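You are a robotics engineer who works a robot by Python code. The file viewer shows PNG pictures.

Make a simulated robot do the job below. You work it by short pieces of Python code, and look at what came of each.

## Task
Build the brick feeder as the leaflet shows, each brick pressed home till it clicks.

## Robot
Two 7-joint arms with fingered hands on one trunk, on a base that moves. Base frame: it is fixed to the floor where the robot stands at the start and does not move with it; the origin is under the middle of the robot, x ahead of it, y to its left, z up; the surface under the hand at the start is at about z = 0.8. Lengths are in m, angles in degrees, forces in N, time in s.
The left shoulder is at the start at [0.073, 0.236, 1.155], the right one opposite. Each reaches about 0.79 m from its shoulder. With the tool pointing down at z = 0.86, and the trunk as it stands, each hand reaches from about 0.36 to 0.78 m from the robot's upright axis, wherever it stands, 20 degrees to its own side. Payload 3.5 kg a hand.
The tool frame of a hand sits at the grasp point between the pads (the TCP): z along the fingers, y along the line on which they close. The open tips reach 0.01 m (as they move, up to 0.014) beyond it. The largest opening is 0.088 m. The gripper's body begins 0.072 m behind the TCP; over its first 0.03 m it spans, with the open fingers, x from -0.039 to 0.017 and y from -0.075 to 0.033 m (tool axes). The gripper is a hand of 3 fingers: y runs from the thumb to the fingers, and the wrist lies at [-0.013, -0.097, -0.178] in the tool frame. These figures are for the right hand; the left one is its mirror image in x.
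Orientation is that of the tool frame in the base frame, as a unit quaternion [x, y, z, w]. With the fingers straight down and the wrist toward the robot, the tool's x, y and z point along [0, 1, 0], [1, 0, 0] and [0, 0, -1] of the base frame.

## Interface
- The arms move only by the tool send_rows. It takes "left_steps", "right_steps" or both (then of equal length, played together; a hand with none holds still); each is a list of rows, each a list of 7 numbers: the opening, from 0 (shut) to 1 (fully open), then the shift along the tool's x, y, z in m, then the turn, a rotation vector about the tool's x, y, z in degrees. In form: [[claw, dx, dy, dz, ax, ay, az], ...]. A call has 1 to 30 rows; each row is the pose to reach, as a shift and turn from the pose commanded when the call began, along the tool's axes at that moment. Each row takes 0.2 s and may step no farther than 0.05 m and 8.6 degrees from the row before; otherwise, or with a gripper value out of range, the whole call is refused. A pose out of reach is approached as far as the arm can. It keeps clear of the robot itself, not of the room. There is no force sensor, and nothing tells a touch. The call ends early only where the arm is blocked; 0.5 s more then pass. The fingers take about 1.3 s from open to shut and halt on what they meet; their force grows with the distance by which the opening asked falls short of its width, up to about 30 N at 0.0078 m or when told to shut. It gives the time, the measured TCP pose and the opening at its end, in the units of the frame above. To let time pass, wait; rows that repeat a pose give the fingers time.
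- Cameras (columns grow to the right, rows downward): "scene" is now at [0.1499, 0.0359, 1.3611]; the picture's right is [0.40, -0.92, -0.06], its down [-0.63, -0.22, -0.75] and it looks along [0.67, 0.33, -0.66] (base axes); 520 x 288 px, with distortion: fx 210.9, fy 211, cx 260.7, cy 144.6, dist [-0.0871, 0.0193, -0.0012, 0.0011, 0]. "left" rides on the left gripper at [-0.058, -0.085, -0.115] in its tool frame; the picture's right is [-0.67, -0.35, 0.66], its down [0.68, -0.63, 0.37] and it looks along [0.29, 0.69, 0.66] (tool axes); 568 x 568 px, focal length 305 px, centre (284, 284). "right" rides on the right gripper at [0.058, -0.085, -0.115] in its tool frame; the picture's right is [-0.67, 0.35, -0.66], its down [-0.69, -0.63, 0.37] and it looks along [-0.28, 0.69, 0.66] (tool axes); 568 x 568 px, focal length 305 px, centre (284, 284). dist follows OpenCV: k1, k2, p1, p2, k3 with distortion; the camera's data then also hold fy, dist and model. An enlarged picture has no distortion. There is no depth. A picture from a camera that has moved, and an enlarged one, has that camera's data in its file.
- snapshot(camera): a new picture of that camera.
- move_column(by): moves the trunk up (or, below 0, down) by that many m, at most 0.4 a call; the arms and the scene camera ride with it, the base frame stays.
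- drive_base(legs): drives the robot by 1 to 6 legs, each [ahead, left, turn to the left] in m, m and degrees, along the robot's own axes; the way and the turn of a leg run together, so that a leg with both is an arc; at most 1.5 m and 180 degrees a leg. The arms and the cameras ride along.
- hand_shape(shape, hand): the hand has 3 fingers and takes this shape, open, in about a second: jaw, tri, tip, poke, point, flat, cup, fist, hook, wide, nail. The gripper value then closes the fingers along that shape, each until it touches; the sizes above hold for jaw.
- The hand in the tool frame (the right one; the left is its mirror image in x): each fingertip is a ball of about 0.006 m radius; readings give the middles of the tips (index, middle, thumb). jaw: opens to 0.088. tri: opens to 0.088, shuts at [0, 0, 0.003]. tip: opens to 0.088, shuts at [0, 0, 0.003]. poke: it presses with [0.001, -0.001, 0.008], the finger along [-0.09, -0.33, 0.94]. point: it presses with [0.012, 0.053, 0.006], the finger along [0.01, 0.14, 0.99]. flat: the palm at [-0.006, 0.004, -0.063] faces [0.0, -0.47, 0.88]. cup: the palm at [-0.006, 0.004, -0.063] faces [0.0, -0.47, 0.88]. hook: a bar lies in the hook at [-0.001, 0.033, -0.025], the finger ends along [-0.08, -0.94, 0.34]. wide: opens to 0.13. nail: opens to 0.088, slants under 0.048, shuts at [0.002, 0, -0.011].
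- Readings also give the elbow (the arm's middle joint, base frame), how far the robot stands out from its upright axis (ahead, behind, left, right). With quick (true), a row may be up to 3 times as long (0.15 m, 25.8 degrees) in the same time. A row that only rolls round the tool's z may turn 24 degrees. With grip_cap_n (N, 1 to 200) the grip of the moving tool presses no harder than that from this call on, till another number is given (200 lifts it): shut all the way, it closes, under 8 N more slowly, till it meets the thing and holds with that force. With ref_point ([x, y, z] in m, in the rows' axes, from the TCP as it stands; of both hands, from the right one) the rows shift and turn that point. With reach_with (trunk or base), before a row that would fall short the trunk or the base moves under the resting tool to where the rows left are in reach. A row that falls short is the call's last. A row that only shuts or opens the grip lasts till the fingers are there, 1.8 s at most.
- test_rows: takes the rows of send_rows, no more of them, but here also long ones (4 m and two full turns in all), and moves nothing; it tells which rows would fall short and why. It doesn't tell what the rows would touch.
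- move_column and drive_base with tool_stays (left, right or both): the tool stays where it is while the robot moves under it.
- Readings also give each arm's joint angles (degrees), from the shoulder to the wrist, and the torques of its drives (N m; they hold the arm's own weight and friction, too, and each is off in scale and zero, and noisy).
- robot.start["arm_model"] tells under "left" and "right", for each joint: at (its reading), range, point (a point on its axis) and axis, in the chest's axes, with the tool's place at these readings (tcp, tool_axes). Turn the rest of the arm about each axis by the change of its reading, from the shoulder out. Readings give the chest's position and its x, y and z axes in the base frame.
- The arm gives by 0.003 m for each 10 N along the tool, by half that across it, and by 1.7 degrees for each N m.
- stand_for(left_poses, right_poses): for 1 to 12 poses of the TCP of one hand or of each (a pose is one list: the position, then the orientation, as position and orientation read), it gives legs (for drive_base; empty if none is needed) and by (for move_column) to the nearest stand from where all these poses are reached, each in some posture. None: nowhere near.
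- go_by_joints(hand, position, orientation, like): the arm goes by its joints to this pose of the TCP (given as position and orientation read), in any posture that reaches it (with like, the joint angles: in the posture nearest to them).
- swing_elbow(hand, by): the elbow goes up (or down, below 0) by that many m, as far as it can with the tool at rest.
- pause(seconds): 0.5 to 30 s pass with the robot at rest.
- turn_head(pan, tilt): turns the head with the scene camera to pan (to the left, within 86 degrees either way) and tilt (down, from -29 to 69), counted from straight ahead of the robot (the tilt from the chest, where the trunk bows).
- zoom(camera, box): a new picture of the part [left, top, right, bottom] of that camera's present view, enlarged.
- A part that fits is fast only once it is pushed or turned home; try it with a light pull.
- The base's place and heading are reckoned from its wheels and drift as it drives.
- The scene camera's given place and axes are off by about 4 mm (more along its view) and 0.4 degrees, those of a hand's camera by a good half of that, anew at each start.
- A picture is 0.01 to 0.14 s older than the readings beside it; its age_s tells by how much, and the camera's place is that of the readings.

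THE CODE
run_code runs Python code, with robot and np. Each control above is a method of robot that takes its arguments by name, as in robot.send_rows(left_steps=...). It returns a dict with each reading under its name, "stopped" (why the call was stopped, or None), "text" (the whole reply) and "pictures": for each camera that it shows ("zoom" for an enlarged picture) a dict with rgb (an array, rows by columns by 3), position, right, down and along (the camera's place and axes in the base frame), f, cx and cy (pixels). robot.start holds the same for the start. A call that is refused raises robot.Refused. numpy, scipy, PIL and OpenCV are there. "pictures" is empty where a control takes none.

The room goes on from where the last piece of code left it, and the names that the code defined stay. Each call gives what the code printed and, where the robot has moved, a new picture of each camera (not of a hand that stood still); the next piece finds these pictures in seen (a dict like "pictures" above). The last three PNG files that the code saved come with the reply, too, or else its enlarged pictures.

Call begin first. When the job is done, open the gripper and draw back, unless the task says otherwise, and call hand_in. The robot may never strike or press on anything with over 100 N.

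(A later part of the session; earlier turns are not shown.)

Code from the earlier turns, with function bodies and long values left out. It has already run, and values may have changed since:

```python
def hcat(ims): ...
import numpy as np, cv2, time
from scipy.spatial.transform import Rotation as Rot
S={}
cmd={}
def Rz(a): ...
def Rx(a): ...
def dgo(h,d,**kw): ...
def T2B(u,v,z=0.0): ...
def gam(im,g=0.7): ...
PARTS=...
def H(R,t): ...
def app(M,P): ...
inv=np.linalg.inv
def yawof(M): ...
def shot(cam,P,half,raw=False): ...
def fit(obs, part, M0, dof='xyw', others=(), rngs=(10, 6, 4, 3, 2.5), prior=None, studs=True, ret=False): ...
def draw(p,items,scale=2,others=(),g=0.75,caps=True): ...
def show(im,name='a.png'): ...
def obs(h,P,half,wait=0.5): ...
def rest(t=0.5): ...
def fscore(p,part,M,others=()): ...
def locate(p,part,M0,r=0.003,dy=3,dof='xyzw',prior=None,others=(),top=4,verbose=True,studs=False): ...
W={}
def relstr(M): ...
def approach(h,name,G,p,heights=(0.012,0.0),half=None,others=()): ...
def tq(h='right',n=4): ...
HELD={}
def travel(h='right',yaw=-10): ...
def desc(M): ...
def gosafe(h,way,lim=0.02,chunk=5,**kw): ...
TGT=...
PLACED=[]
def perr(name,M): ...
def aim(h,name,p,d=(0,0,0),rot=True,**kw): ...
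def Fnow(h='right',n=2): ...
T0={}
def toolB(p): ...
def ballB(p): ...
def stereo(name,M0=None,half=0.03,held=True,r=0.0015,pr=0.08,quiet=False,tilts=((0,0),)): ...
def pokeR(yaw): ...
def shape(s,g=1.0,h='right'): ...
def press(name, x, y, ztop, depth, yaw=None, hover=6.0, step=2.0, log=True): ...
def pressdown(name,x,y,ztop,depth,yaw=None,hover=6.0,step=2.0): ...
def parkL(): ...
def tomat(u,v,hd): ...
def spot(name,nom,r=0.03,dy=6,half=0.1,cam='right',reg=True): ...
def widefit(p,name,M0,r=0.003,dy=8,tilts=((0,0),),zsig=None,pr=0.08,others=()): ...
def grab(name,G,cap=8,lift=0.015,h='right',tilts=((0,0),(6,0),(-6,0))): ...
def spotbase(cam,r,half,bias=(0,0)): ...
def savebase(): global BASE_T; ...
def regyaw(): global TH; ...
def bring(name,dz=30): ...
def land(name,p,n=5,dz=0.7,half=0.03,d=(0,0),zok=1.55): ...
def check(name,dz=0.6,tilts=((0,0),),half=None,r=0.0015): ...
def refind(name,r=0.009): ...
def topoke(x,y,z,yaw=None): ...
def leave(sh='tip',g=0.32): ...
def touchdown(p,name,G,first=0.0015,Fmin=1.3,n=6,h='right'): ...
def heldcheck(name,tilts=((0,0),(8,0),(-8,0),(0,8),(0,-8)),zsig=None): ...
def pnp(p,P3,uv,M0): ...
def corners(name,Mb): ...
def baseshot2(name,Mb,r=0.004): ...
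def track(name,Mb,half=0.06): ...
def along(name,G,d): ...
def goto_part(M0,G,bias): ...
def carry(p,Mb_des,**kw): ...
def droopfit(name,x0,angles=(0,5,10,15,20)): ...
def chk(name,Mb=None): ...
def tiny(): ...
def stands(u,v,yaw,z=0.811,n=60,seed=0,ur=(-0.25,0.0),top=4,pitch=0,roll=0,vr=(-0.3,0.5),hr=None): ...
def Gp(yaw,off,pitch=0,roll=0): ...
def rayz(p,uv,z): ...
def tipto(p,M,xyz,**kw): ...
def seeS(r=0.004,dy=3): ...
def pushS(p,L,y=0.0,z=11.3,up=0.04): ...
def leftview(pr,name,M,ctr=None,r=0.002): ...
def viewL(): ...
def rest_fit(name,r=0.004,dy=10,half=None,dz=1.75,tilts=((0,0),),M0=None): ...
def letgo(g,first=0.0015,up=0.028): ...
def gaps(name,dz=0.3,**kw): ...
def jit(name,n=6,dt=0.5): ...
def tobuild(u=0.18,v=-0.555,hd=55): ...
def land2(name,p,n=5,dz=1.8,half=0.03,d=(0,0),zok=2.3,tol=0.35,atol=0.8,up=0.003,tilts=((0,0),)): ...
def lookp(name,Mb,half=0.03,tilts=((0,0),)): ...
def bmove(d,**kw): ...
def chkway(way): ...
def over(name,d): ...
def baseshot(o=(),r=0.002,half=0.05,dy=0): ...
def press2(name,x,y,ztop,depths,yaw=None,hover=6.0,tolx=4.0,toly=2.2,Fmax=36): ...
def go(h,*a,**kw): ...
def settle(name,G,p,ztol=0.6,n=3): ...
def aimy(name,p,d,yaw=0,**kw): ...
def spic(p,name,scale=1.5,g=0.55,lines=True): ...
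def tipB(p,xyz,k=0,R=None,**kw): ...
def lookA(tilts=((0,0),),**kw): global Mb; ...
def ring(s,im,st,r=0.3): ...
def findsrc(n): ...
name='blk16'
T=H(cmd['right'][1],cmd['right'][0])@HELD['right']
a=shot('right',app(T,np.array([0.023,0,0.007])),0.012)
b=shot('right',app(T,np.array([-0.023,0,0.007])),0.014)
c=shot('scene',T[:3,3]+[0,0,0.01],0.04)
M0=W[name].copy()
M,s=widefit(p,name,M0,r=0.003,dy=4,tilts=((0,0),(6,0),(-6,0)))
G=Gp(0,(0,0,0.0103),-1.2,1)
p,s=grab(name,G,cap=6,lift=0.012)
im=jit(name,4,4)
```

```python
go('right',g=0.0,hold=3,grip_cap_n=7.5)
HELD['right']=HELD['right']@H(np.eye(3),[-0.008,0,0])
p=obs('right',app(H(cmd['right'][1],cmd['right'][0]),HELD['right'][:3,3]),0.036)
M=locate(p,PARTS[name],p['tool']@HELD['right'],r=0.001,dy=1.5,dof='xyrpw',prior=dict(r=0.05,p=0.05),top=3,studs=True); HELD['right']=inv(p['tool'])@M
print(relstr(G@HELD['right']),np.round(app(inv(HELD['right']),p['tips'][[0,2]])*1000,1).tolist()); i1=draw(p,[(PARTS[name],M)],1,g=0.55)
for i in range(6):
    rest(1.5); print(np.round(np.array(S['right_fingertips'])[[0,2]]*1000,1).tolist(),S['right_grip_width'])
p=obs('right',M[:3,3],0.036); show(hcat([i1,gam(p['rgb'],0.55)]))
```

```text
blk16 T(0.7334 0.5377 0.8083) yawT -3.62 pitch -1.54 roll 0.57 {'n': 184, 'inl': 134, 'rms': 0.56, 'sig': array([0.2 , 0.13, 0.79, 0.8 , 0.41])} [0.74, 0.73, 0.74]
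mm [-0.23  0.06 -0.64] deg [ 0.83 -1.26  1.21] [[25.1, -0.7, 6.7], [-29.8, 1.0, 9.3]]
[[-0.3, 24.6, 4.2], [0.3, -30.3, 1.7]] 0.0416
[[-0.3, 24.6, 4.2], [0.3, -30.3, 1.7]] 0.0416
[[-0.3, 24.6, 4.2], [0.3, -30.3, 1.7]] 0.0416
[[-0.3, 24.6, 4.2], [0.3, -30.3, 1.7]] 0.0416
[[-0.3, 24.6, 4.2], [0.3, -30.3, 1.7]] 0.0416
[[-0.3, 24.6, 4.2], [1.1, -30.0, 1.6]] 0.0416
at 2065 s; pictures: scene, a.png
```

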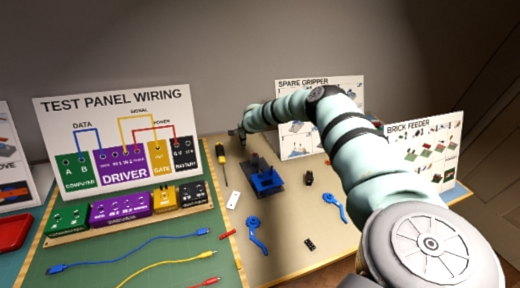

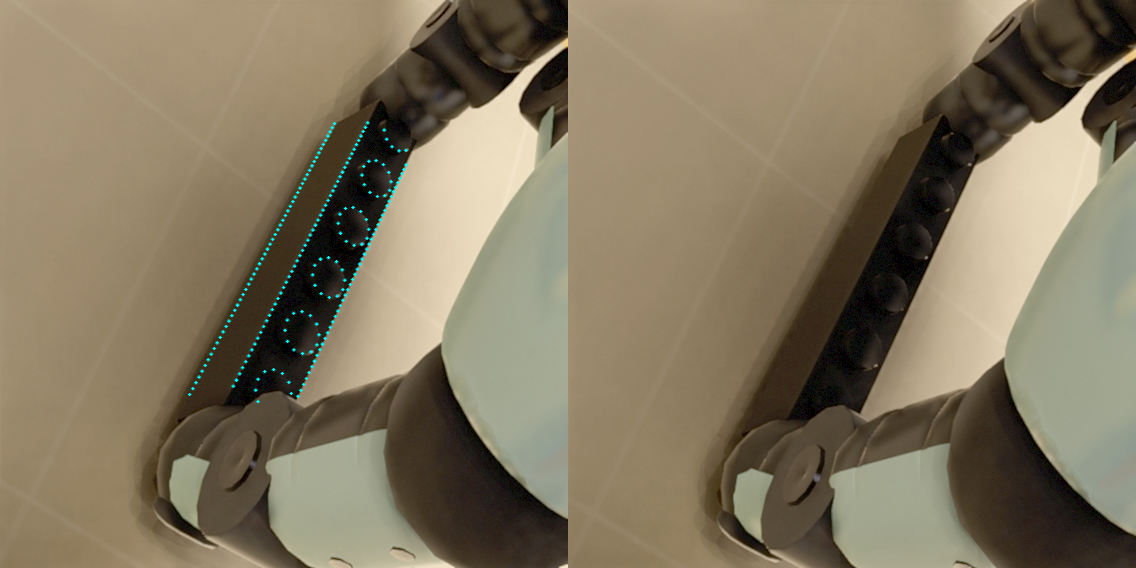

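```python
ims=[]
for i in range(8):
    rest(4); t=np.round(np.array(S['right_fingertips'])[[0,2]]*1000,1).tolist()
    q=obs('right',app(H(cmd['right'][1],cmd['right'][0]),HELD['right'][:3,3]),0.036)
    M=locate(q,PARTS[name],q['tool']@HELD['right'],r=0.001,dy=1.5,dof='xyrpw',prior=dict(r=0.05,p=0.05),top=2,studs=True,verbose=False)
    print(t,S['right_grip_width'],relstr(G@inv(q['tool'])@M)); ims.append(cv2.resize(gam(q['rgb'],0.55),None,fx=0.42,fy=0.42,interpolation=cv2.INTER_AREA))
show(hcat(ims))
```

```text
[[-0.3, 24.6, 4.2], [-0.7, -29.8, 2.0]] 0.0416 mm [-0.12 -0.18 -0.64] deg [ 0.57 -1.46  1.79]
[[-0.3, 24.6, 4.2], [0.0, -30.0, 1.5]] 0.0415 mm [-0.15  0.46 -0.64] deg [ 1.01 -1.04  0.16]
[[-0.3, 24.6, 4.2], [-1.0, -29.9, 1.9]] 0.0413 mm [-0.12  0.44 -0.64] deg [ 1.01 -1.07  0.24]
[[0.1, 25.3, 3.1], [-0.9, -30.7, 1.9]] 0.0416 mm [-0.64  0.15 -0.64] deg [ 1.08 -0.7   1.19]
[[-0.4, 25.5, 4.2], [-0.7, -30.3, 2.6]] 0.0416 mm [-0.41  0.66 -0.64] deg [ 1.37 -1.22  0.35]
[[-0.4, 25.5, 4.2], [-0.7, -30.3, 2.6]] 0.0415 mm [-0.36  0.53 -0.64] deg [ 1.36 -1.15  0.64]
[[-0.4, 25.5, 4.2], [-0.7, -30.3, 2.6]] 0.0415 mm [-0.6   0.34 -0.64] deg [ 1.09 -0.36  0.62]
[[-0.4, 25.5, 4.2], [-0.7, -30.3, 2.6]] 0.0415 mm [-0.59  0.36 -0.64] deg [ 1.21 -0.53  0.7 ]
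at 2101 s; pictures: scene, a.png
```

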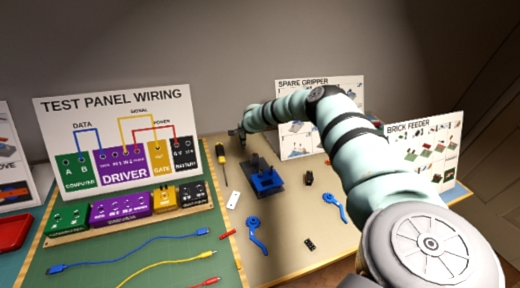

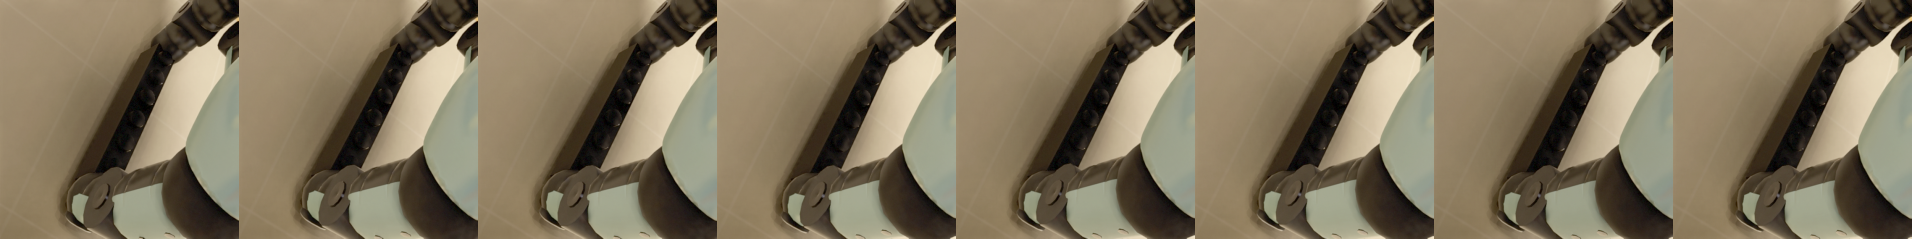

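```python
HELD['right']=inv(q['tool'])@M
P=cmd['right'][0].copy()
ok=gosafe('right',[(P+[0,0,0.05],None),(P+T2B(-0.01,0,0.14),None),(P+T2B(-0.08,0,0.32),None)]) and travel()
print(ok,S['right_grip_width'])
if ok and S['right_grip_width']>0.038:
    p=tobuild(); regyaw(); print(S['right_grip_width'],desc(W['base']))
```

```text
plan q [ 130.   87. -118.   88.  108.  -71.   71.] err 0.0 {'SG': (0.06, 'flange'), 'TP': (0.101, 'cam'), 'wall': (0.04, 'fing')}
arrived q [130.0, 87.8, -117.4, 88.9, 107.8, -71.9, 71.4] {'SG': (0.077, 'flange'), 'TP': (0.135, 'cam'), 'wall': (0.05, 'fing')}
plan q [ 147.   63. -112.  117.  118.  -81.  112.] err 0.0 {'wall': (0.12, 'fing')}
True 0.0413
base T [-0.2028  0.7542] -0.4 None
base T [-0.212  -0.5342] 55.9 None
asm T(0.7017 -0.1281 0.8000) yawT -100.22 pitch 0.00 roll 0.00 {'n': 2215, 'inl': 1816, 'rms': 0.64, 'sig': array([0.16, 0.17, 0.34])} [0.9, 0.9, 0.9, 0.9]
OFF [-0.0747  0.0176  0.    ] (array([-0.1372, -0.5518]), np.float64(55.9))
base T [ 0.1028 -0.5375] 55.3 None
asm T(0.7245 -0.1526 0.8000) yawT -100.02 pitch 0.00 roll 0.00 {'n': 2448, 'inl': 2164, 'rms': 0.71, 'sig': array([0.04, 0.05, 0.08])} [0.89, 0.89, 0.89, 0.89]
OFF [-0.0716  0.0213  0.    ] (array([ 0.1744, -0.5587]), np.float64(55.3))
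TH 3.23 (array([ 0.1849, -0.5727]), np.float64(56.8))
0.041 T(0.7214 -0.1563 0.8000) yawT -98.54 pitch 0.00 roll 0.00
at 2128 s; pictures: scene, right, left, 3737_zoom.png, 3744_zoom.png
```

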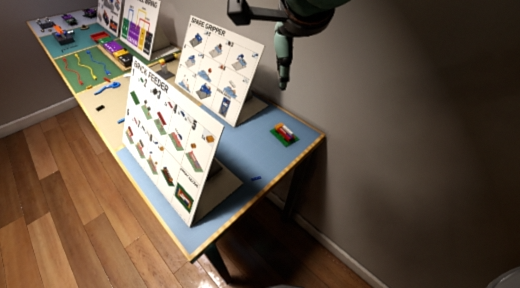

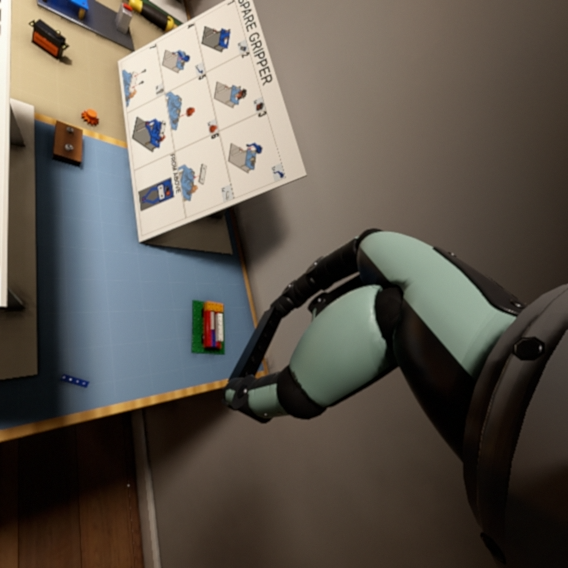

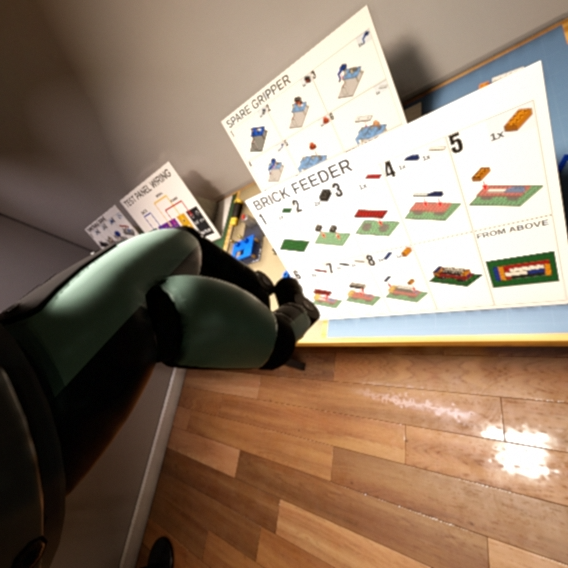

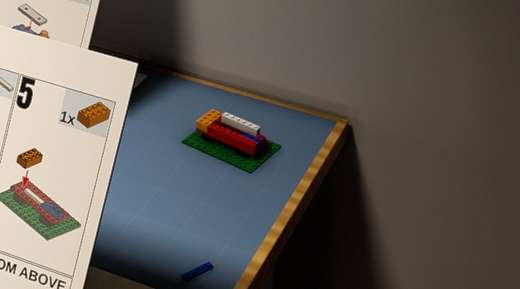

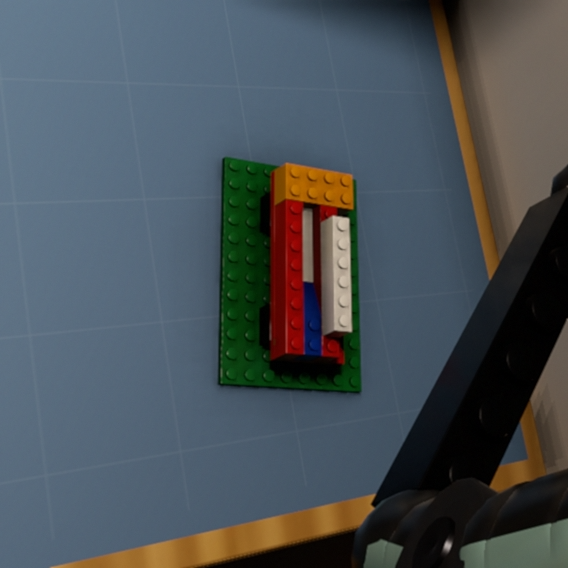

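```python
ok=bring(name,30); print(ok)
if ok:
    viewL(); p,s=heldcheck(name); i1=draw(p,[(PARTS[name],W[name])],1,g=0.55)
    refind(name); print(desc(W['base'])); show(i1)
```

```text
plan q [  93.   55. -106.   78.   92.  -28.   35.] err 0.0 {'wall': (0.051, 'wrist'), 'SG': (0.11, 'palm')}
arrived q [92.4, 55.7, -105.5, 79.7, 89.1, -28.0, 37.8] {'wall': (0.052, 'wrist'), 'SG': (0.112, 'palm')}
True
ikerr 0.000 leaf 0.074 table 0.060 arm 0.101 trunk 0.005 margin 11 [  95.   19. -101.  113.   65. -109.  140.]
left arrived [91.9, 18.2, -99.5, 112.0, 64.0, -110.7, 138.9] [0.078 0.066 0.111]
held sc 0.90 T(0.7090 -0.1622 0.8540) yawT 81.79 pitch -0.12 roll -0.36 w 0.0412
T(0.7227 -0.1555 0.8000) yawT -98.18 pitch 0.00 roll 0.00
at 2146 s; pictures: scene, right, left, a.png
```

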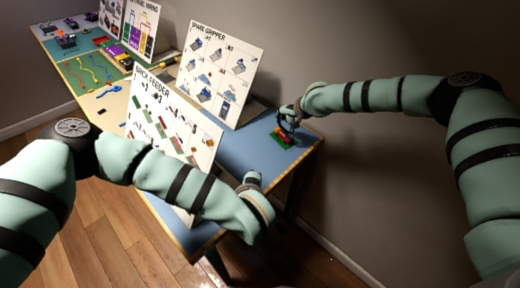

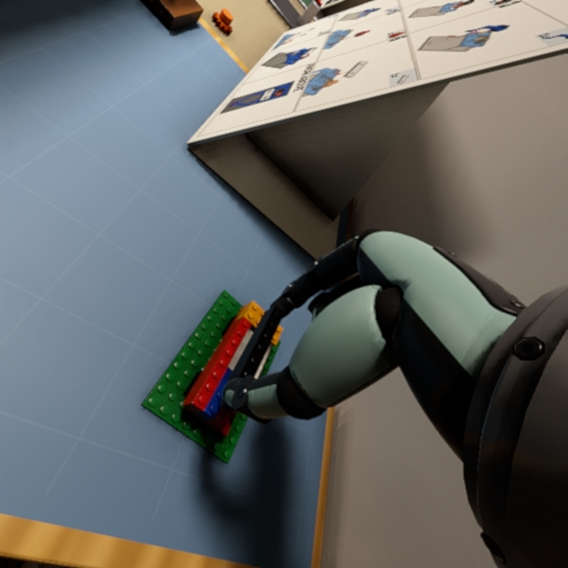

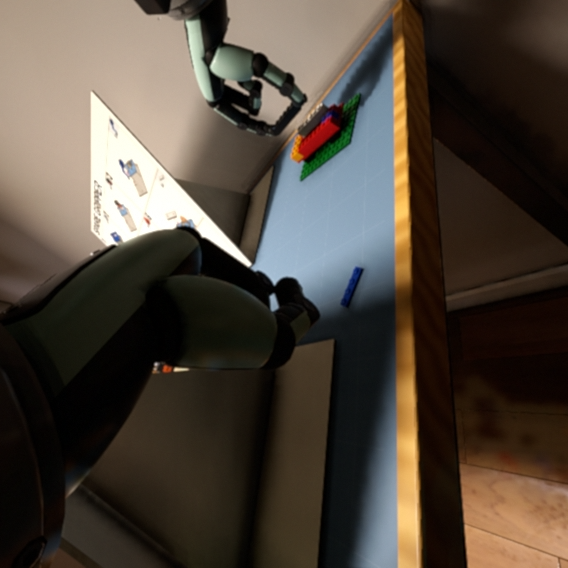

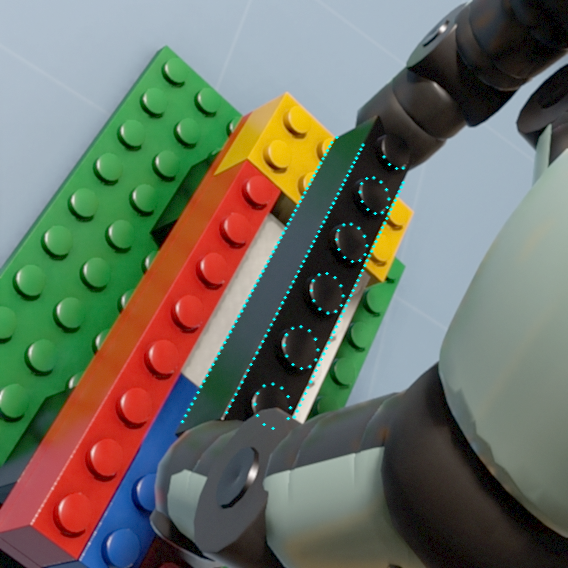

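```python
TIL=((0,0),(4,0),(-4,0))
p=obs('right',W[name][:3,3],0.04); p['M']=p['tool']@HELD['right']
aim('right',name,p,(0,0,12))
p=stereo(name,half=0.038,tilts=TIL)
aim('right',name,p,(0,0,7))
p=stereo(name,half=0.038,tilts=TIL)
print('tips B',np.round(app(inv(p['B'])@p['tool'],p['tips'][[0,2]])*1000,1).tolist())
spic(p,name) if False else None
print(findsrc('spic'))
```

```text
blk16 stereo [ 1.2  -2.16 14.37] [ 0.5 -0.6 -0.1] sc [0.9  0.89] lb 0.86 | tool [  7.4 -13.4  49. ] cmd-tool [0.3 1.3 1.3] base (0.7233 -0.1570 -98.4 w 0.0412
blk16 stereo [-0.41 -0.09  6.99] [-0.9  0.6  0.2] sc [0.91 0.84] lb 0.84 | tool [  5.9 -11.1  41.5] cmd-tool [0.8 0.3 1. ] base (0.7227 -0.1564 -98.3 w 0.0412
tips B [[-19.1, -11.4, 39.1], [36.2, -11.4, 38.4]]
('lib37.py', "def spic(p,name,scale=1.5,g=0.55,lines=True):\n    ims=[]; OC=[(PARTS[n],TGT[n]) for n in PLACED if n not in ('blkA','blkB','plate',name)]\n    for q in p['qs']:\n        im=draw(q,[(PARTS[name],p['Mb'])] if lines else [],scale,g=g,others=OC); ims.append(upright(q,im) if q['cam']=='left' else im)\n    return hcat(ims)\n")
at 2149 s; pictures: scene, right, 3772_zoom.png, 3776_zoom.png, 3778_zoom.png
```

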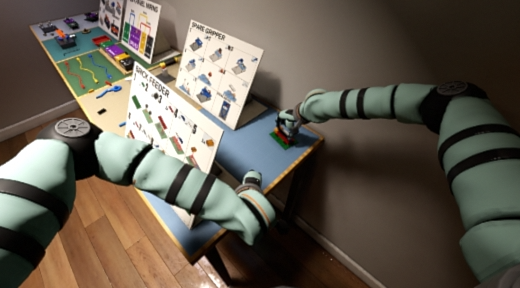

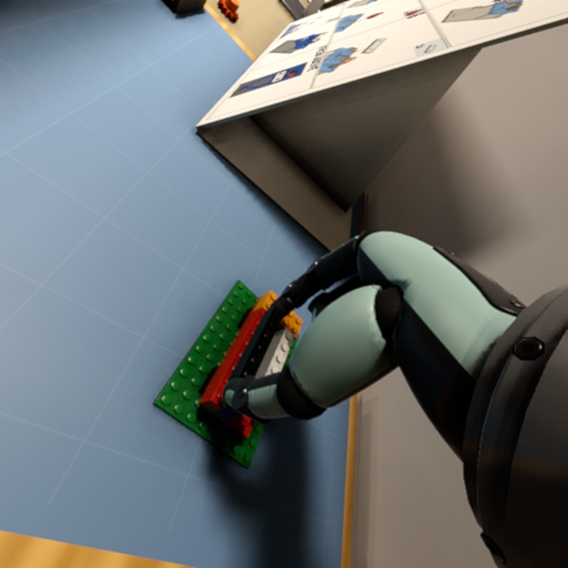

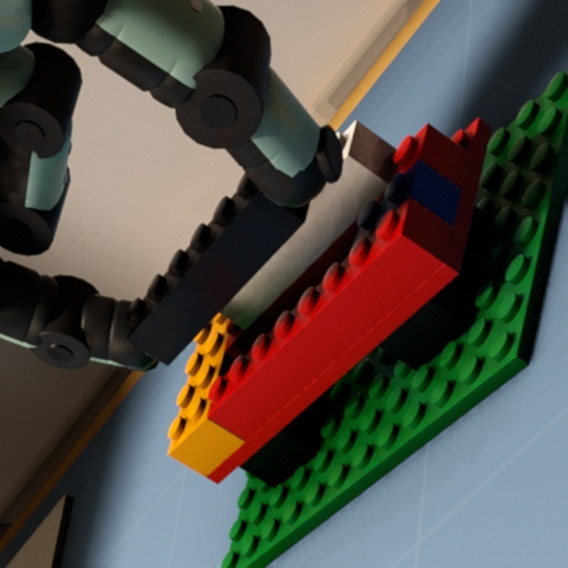

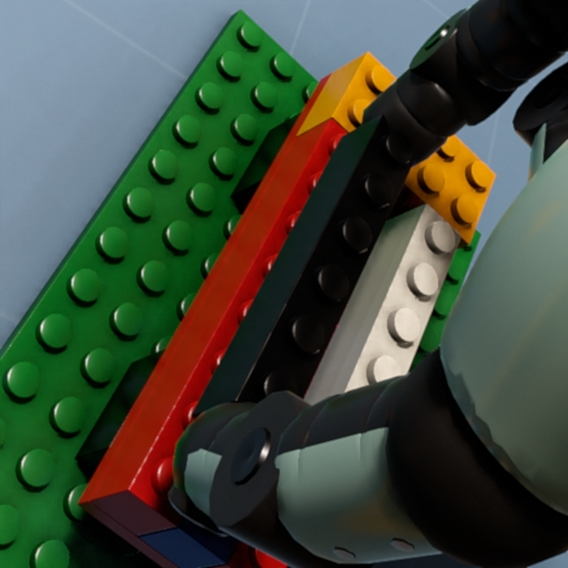

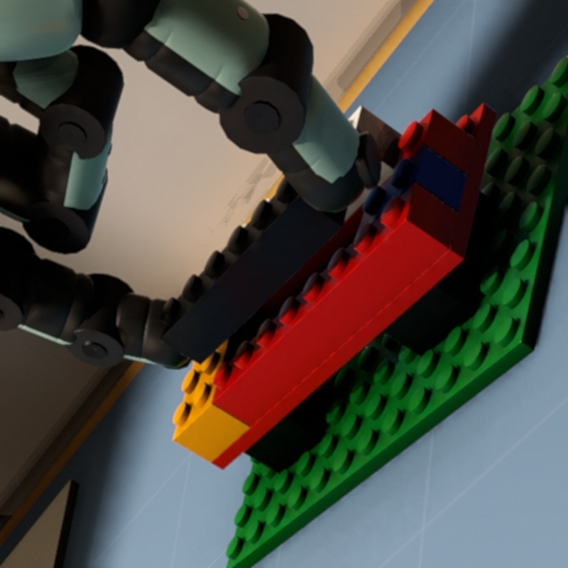

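```python
aim('right',name,p,(0,0,4.3))
p=stereo(name,half=0.038,tilts=TIL)
print('tips B',np.round(app(inv(p['B'])@p['tool'],p['tips'][[0,2]])*1000,1).tolist())
T0['right']=tq()
show(spic(p,name))
```

```text
blk16 stereo [-0.15 -0.12  4.09] [-1.6 -0.3  0. ] sc [0.87 0.83] lb 0.84 | tool [  5.8 -10.8  38.4] cmd-tool [ 0.4 -0.9  1.3] base (0.7228 -0.1555 -98.4 w 0.0412
tips B [[-19.1, -11.1, 35.7], [36.2, -11.1, 35.6]]
at 2152 s; pictures: scene, right, a.png
```

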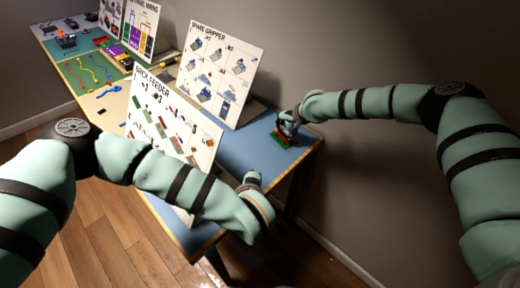

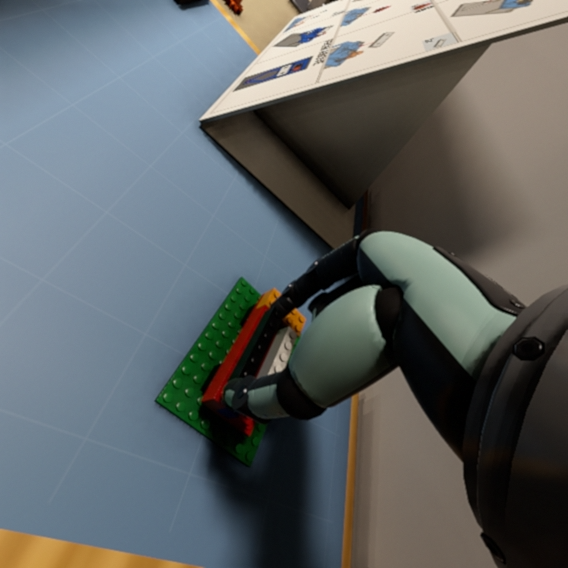

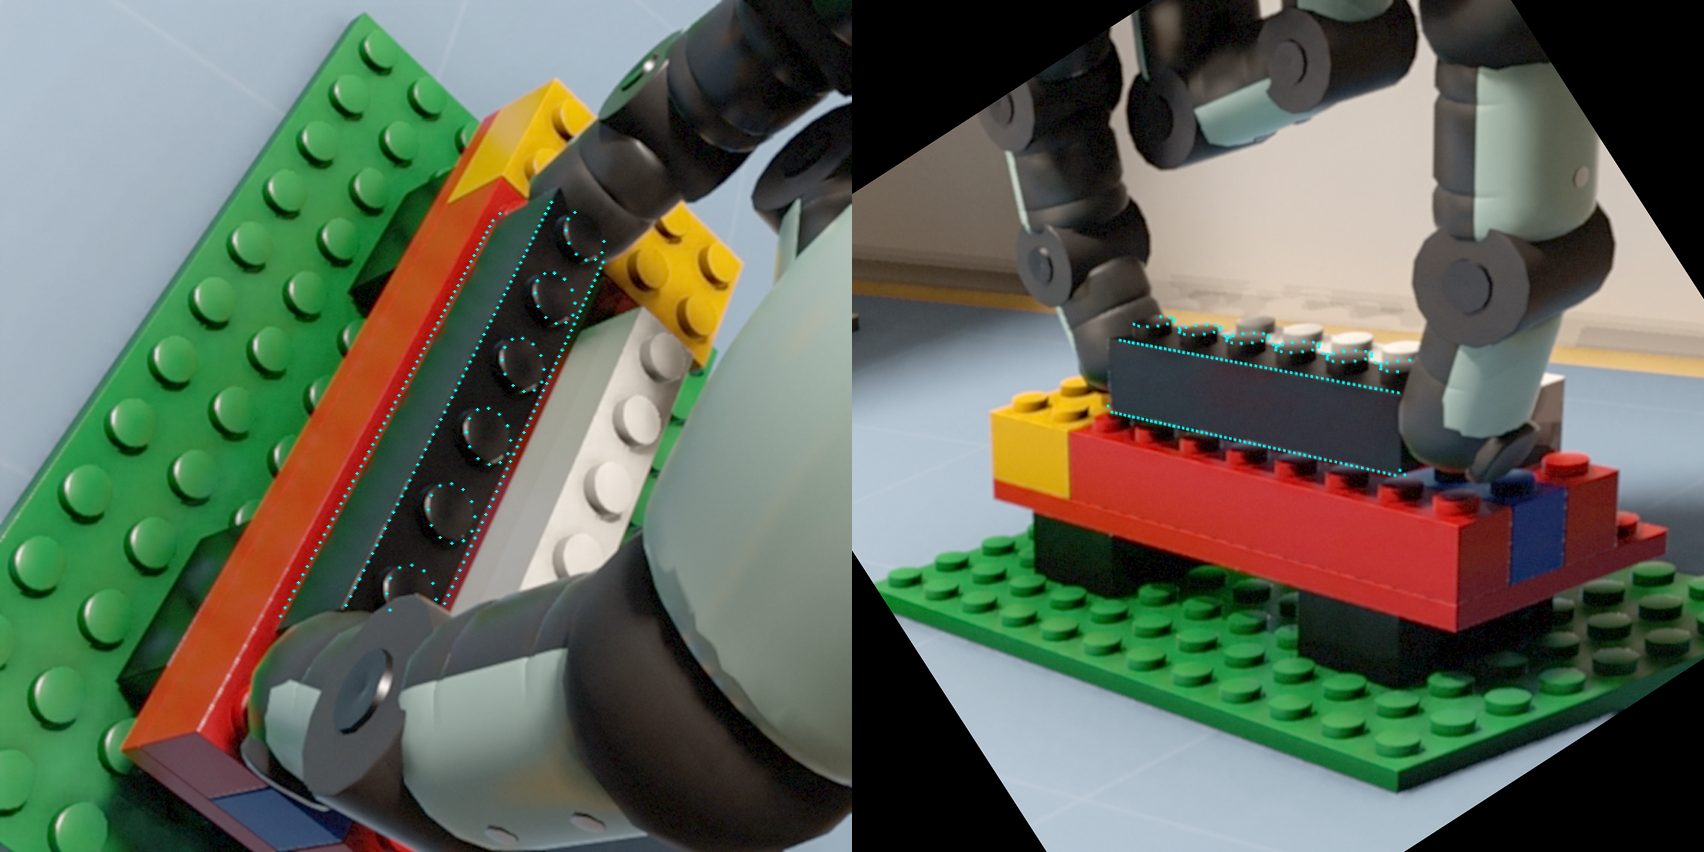

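```python
p,ok=land2(name,p,dz=1.6,zok=2.1,tol=0.35,half=0.038,up=0.002); print(ok)
show(spic(p,name))
```

```text
blk16 stereo [-0.25 -0.75  2.22] [-0.1 -0.2 -1.3] sc [0.86 0.76] lb 0.85 | tool [  5.8 -11.2  36.6] cmd-tool [ 1.5 -0.2  0.6] base (0.7221 -0.1564 -98.5 w 0.0412
     F [ 0.1 -0.5 -0. ]
blk16 stereo [-0.02  1.62  1.97] [-0.1 -0.6  1.7] sc [0.86 0.83] lb 0.85 | tool [ 6.1 -9.5 36.3] cmd-tool [-0.1 -0.5  0.4] base (0.7227 -0.1560 -98.4 w 0.0406
     F [ 0.4 -0.3 -1.3]
blk16 stereo [-0.25  0.4   1.82] [ 0.4 -0.4 -0.6] sc [0.87 0.75] lb 0.84 | tool [  6.  -10.3  36.3] cmd-tool [-0.9 -0.6 -0.2] base (0.7233 -0.1560 -98.4 w 0.0406
     F [ 0.3  0.4 -1.5]
blk16 stereo [-0.04  1.27  1.85] [-0.  -0.7  1.1] sc [0.84 0.8 ] lb 0.84 | tool [  6.4 -10.   36.3] cmd-tool [-1.1 -0.6 -0.3] base (0.7231 -0.1557 -98.4 w 0.0406
     F [ 0.1 -0.5 -1.1]
blk16 stereo [-0.21 -0.6   1.8 ] [ 1.  -0.7 -0.7] sc [0.87 0.75] lb 0.86 | tool [  6.  -11.4  36.3] cmd-tool [-0.3 -0.9  0.1] base (0.7230 -0.1558 -98.4 w 0.0406
     F [ 0.2 -0.1 -1.8]
False
at 2165 s; pictures: scene, a.png
```

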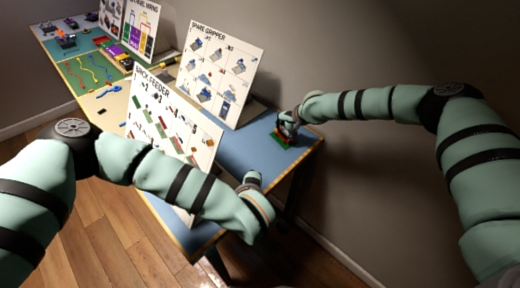

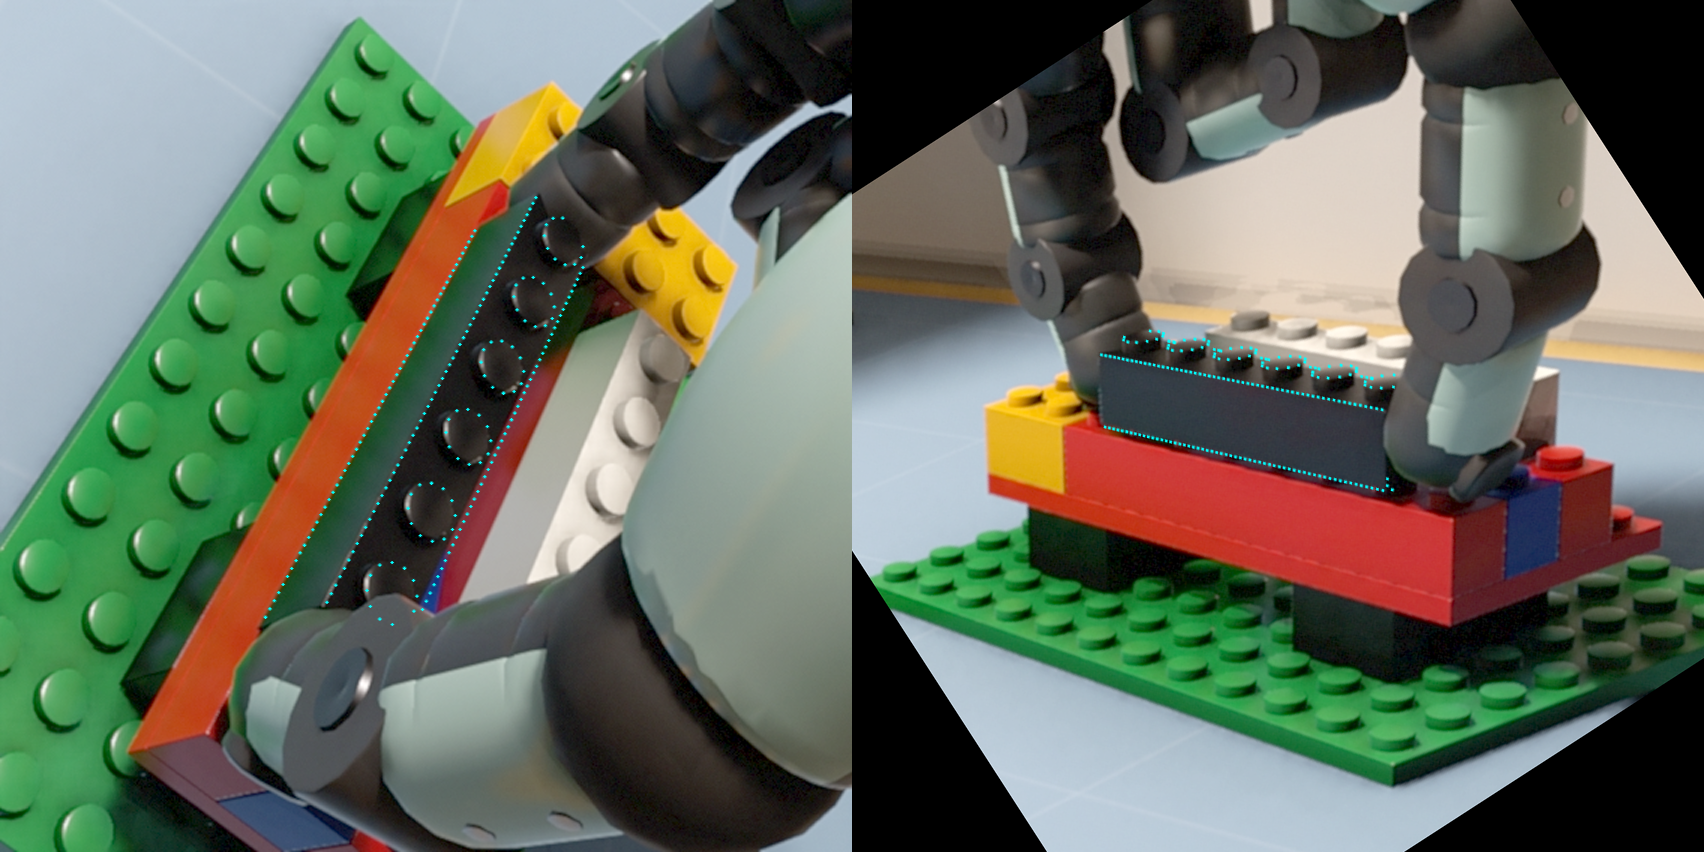

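```python
for i in range(4):
    rest(0.7); p=stereo(name,half=0.038); print(Fnow(n=1),np.round(np.array(S['right_fingertips'])[[0,2]]*1000,1).tolist())
```

```text
blk16 stereo [-0.17 -0.6   1.81] [ 1.  -0.6 -0.7] sc [0.87 0.72] lb 0.85 | tool [  6.1 -11.4  36.3] cmd-tool [-0.3 -0.9  0.1] base (0.7230 -0.1557 -98.4 w 0.0406
[ 0.5  0.5 -2.7] [[0.1, 25.1, 4.5], [0.0, -30.2, 2.3]]
blk16 stereo [-0.25 -0.43  1.8 ] [ 1.1 -0.4 -0.3] sc [0.86 0.75] lb 0.86 | tool [  6.1 -11.4  36.3] cmd-tool [-0.3 -0.9  0.1] base (0.7230 -0.1557 -98.4 w 0.0406
[ 0.1 -0.8 -1.3] [[0.1, 25.1, 4.5], [0.0, -30.2, 2.3]]
blk16 stereo [-0.2  -0.45  1.82] [ 1.1 -0.7 -0.4] sc [0.86 0.76] lb 0.86 | tool [  6.1 -11.4  36.3] cmd-tool [-0.3 -0.9  0.1] base (0.7230 -0.1557 -98.4 w 0.0406
[-0.   0.1 -1.9] [[0.1, 25.1, 4.5], [0.0, -30.2, 2.3]]
blk16 stereo [-0.22 -0.44  1.81] [ 1.2 -0.5 -0.3] sc [0.85 0.74] lb 0.86 | tool [  6.1 -11.4  36.3] cmd-tool [-0.3 -0.9  0.1] base (0.7230 -0.1557 -98.4 w 0.0406
[ 0.6  0.  -1.9] [[0.1, 25.1, 4.5], [0.0, -30.2, 2.3]]
at 2171 s; pictures: scene, 3846_zoom.png, 3851_zoom.png, 3853_zoom.png
```

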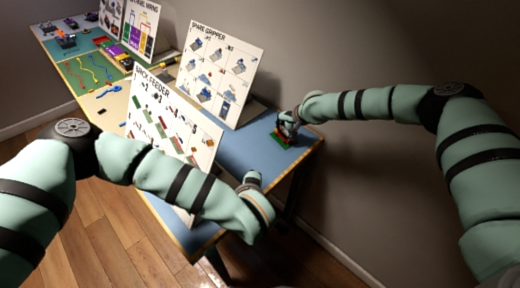

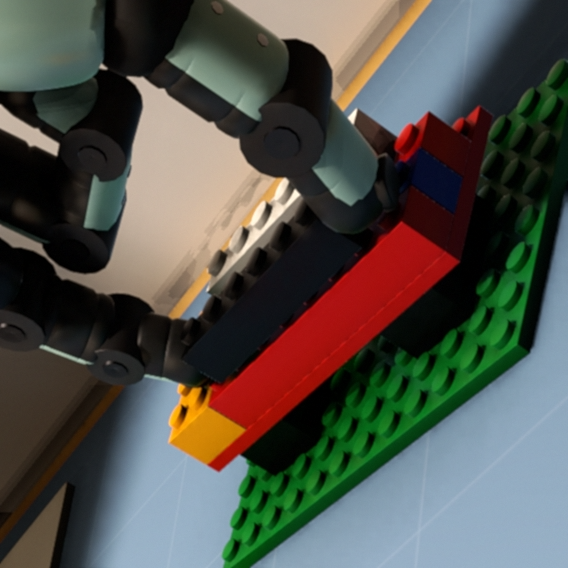

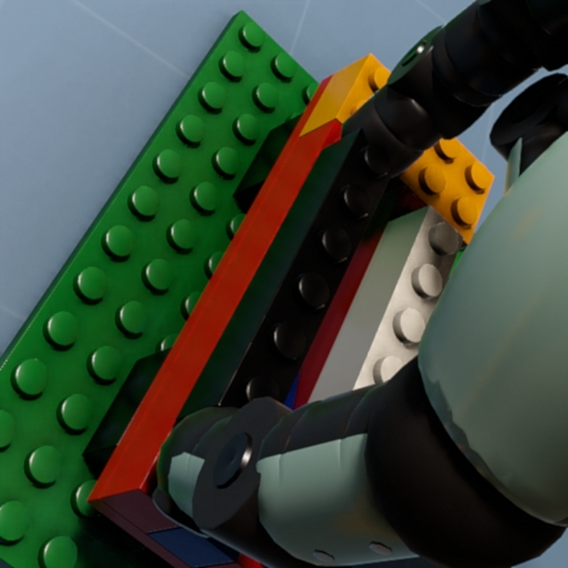

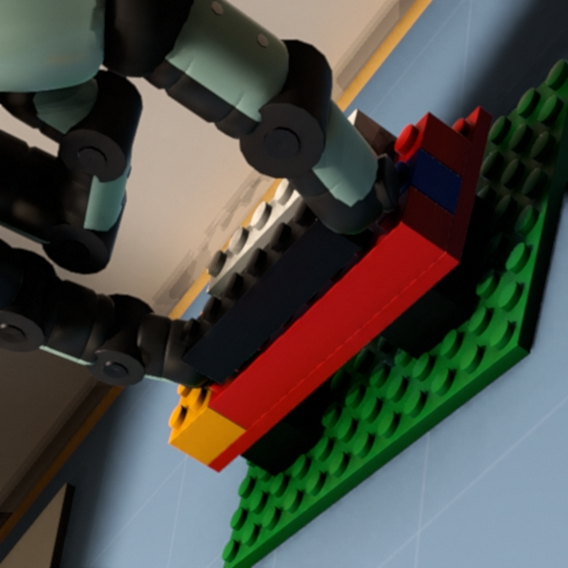

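```python
for i in range(5):
    e,a=perr(name,p['M'])
    if abs(e[1])<0.18 and abs(e[0])<0.3: break
    bmove((np.clip(-e[0],-0.3,0.3),np.clip(-e[1]*1.0,-0.45,0.45),0)); p=stereo(name,half=0.038); print(Fnow(n=1))
```

```text
blk16 stereo [-0.08 -0.4   1.8 ] [ 1.2 -0.5 -0.3] sc [0.85 0.74] lb 0.85 | tool [  6.2 -11.4  36.2] cmd-tool [0.5 0.1 0.1] base (0.7226 -0.1569 -98.3 w 0.0405
[ 0.5 -0.2 -3.2]
blk16 stereo [-0.16 -0.38  1.77] [ 1.3 -0.5 -0.3] sc [0.85 0.72] lb 0.85 | tool [  6.2 -11.4  36.3] cmd-tool [ 0.9 -0.2 -0.4] base (0.7226 -0.1567 -98.3 w 0.0405
[ 0.4 -0.9 -2.8]
blk16 stereo [-0.28 -0.32  1.78] [ 0.7 -0.3  0. ] sc [0.88 0.74] lb 0.85 | tool [  6.1 -11.2  36.3] cmd-tool [-0.2 -0.6 -1. ] base (0.7238 -0.1567 -98.5 w 0.0404
[ 0.4 -1.5 -1.7]
blk16 stereo [-0.2  -0.3   1.77] [ 0.8 -0.4 -0. ] sc [0.86 0.75] lb 0.85 | tool [  6.1 -11.2  36.3] cmd-tool [-0.2 -0.5 -1. ] base (0.7242 -0.1571 -98.5 w 0.0407
[ 0.5 -0.9 -2.6]
blk16 stereo [-0.19 -0.29  1.76] [ 1.  -0.5 -0.1] sc [0.87 0.75] lb 0.85 | tool [  6.2 -11.2  36.2] cmd-tool [ 0.  -0.7 -1. ] base (0.7242 -0.1571 -98.5 w 0.0407
[ 0.6 -0.9 -2.8]
at 2178 s; pictures: scene, 3882_zoom.png, 3887_zoom.png, 3889_zoom.png
```

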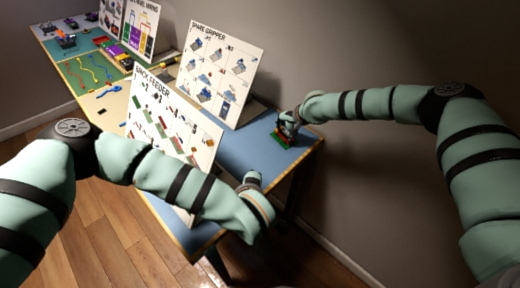

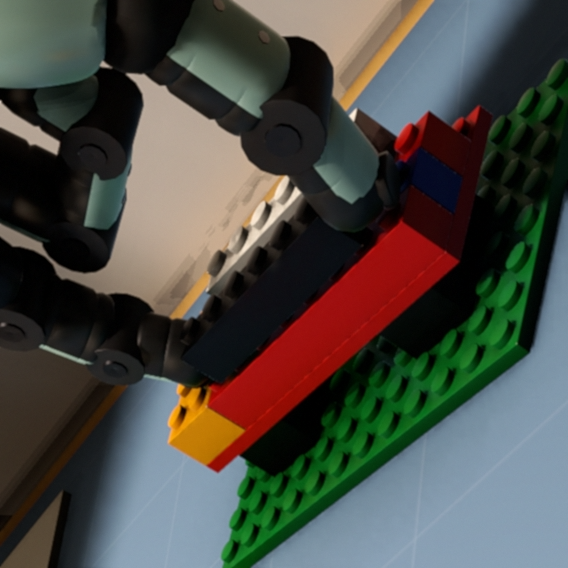

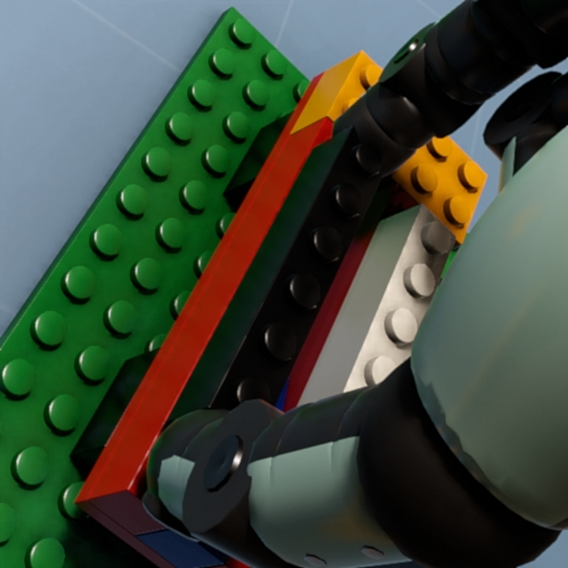

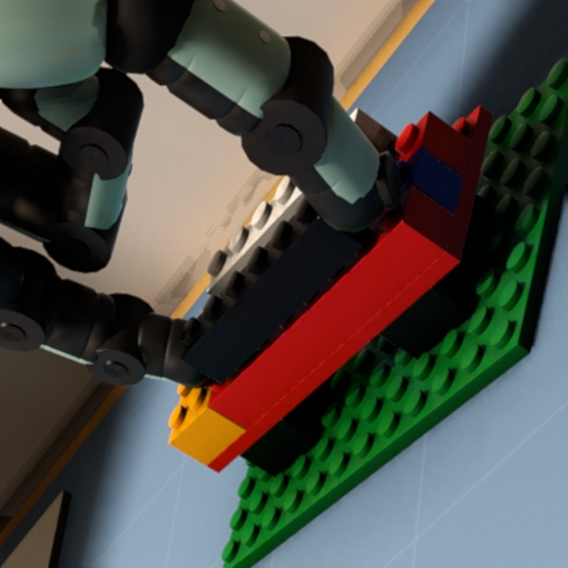

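```python
bmove((0,-0.7,0))
letgo(0.615,first=0.001)
p=gaps(name,dz=1.6,tilts=TIL); show(spic(p,name))
```

```text
blk16 stereo [-0.53 -1.43  3.99] [-6.5 -0.3 -1. ] sc [0.45 0.55] lb 0.86 | tool [  5.7 -11.7  64.1] cmd-tool [0.4 0.2 1. ] base (0.7235 -0.1583 -98.4 w 0.0556
   gaps [3.7 3.4 4.6 4.3] at [[31, -10], [-16, -9], [31, -18], [-16, -17]]
at 2182 s; pictures: scene, right, a.png
```

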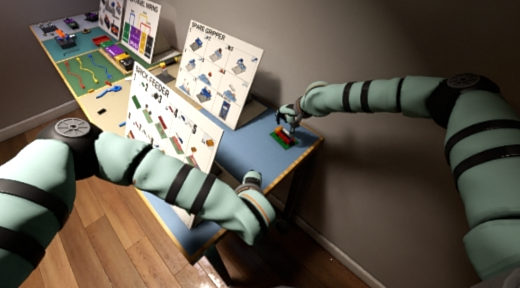

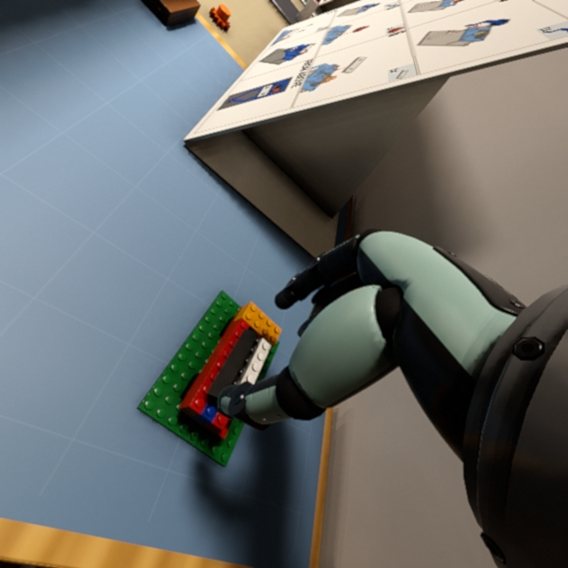

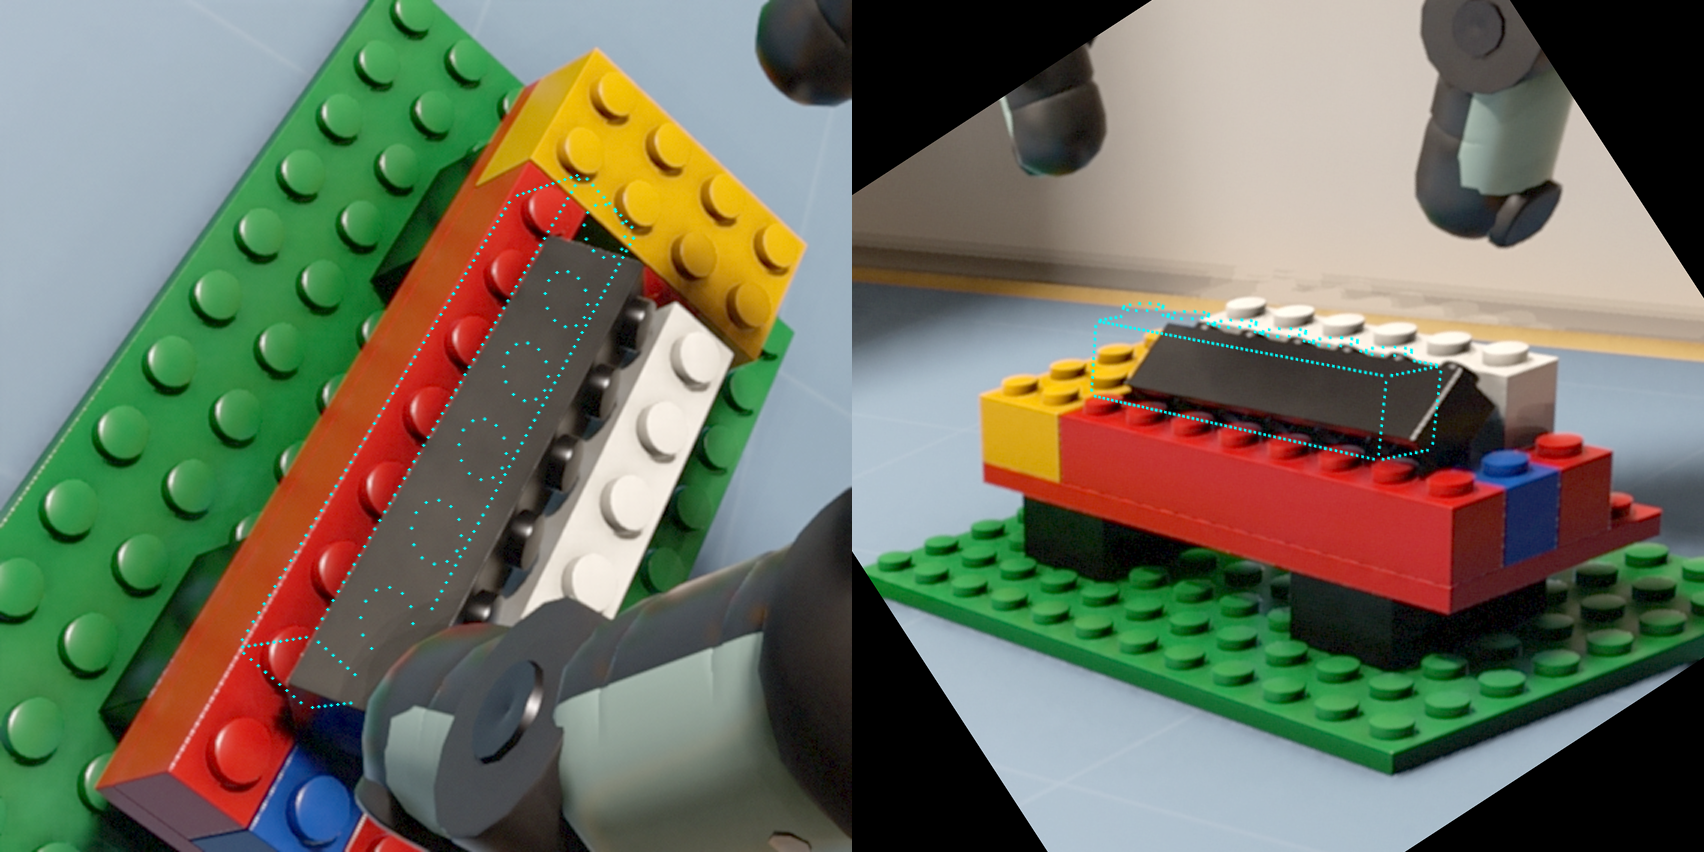

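```python
OC=[(PARTS[n],TGT[n]) for n in PLACED if n not in ('blkA','blkB','plate')]
qs=p['qs']; part=PARTS[name]; res=[]
for tilt in (-35,-45,-55):
    for y in (-10,-8.5,-7):
        for z in (27.5,29,30.5):
            Mb=H(Rx(tilt)@Rz(180),np.array([8,y,z])/1000.)
            res.append((sum(fscore(q,part,Mb,OC) for q in qs),tilt,y,z,Mb))
res.sort(key=lambda r:-r[0]); best=None
for r in res[:6]:
    Mi,info=fit(qs,part,r[4],'xyzrpw',OC,rngs=(8,5,3,2.5,2),prior={}); s=[fscore(q,part,Mi,OC) for q in qs]
    print(r[:4],np.round(Mi[:3,3]*1000,2),np.round(Rot.from_matrix(Mi[:3,:3]@Rz(180)).as_rotvec(degrees=True),1),np.round(s,2))
    if best is None or sum(s)>best[0]: best=(sum(s),Mi)
p['Mb']=best[1]; Mtilt=best[1].copy(); show(spic(p,name))
print(np.round(corners(name,Mtilt),1))
```

```text
(1.5535402068969244, -45, -10, 27.5) [  7.9  -10.27  27.86] [-49.2  -1.1  -2.5] [0.84 0.89]
(1.4181733646579673, -55, -10, 27.5) [  7.9  -10.26  27.87] [-49.1  -1.1  -2.5] [0.84 0.89]
(1.3432490659234069, -35, -8.5, 27.5) [  7.9  -10.27  27.86] [-49.2  -1.1  -2.5] [0.84 0.89]
(1.337507723739722, -45, -10, 29) [  7.9  -10.25  27.86] [-49.1  -1.1  -2.5] [0.84 0.89]
(1.2890437117218614, -35, -10, 29) [ 7.77 -9.96 28.15] [-43.1   0.2  -1.1] [0.71 0.88]
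(1.2020212944079656, -35, -10, 27.5) [  7.91 -10.27  27.87] [-49.1  -1.1  -2.5] [0.84 0.89]
[[ 32.   -8.5  25.8]
 [-15.8  -7.   24.1]
 [-15.8   0.3  30.4]
 [ 32.   -1.2  32. ]
 [ 31.6 -13.5  31.7]
 [-16.1 -12.1  30. ]
 [-16.1  -4.8  36.3]
 [ 31.6  -6.3  37.9]]
at 2182 s; pictures: a.png
```

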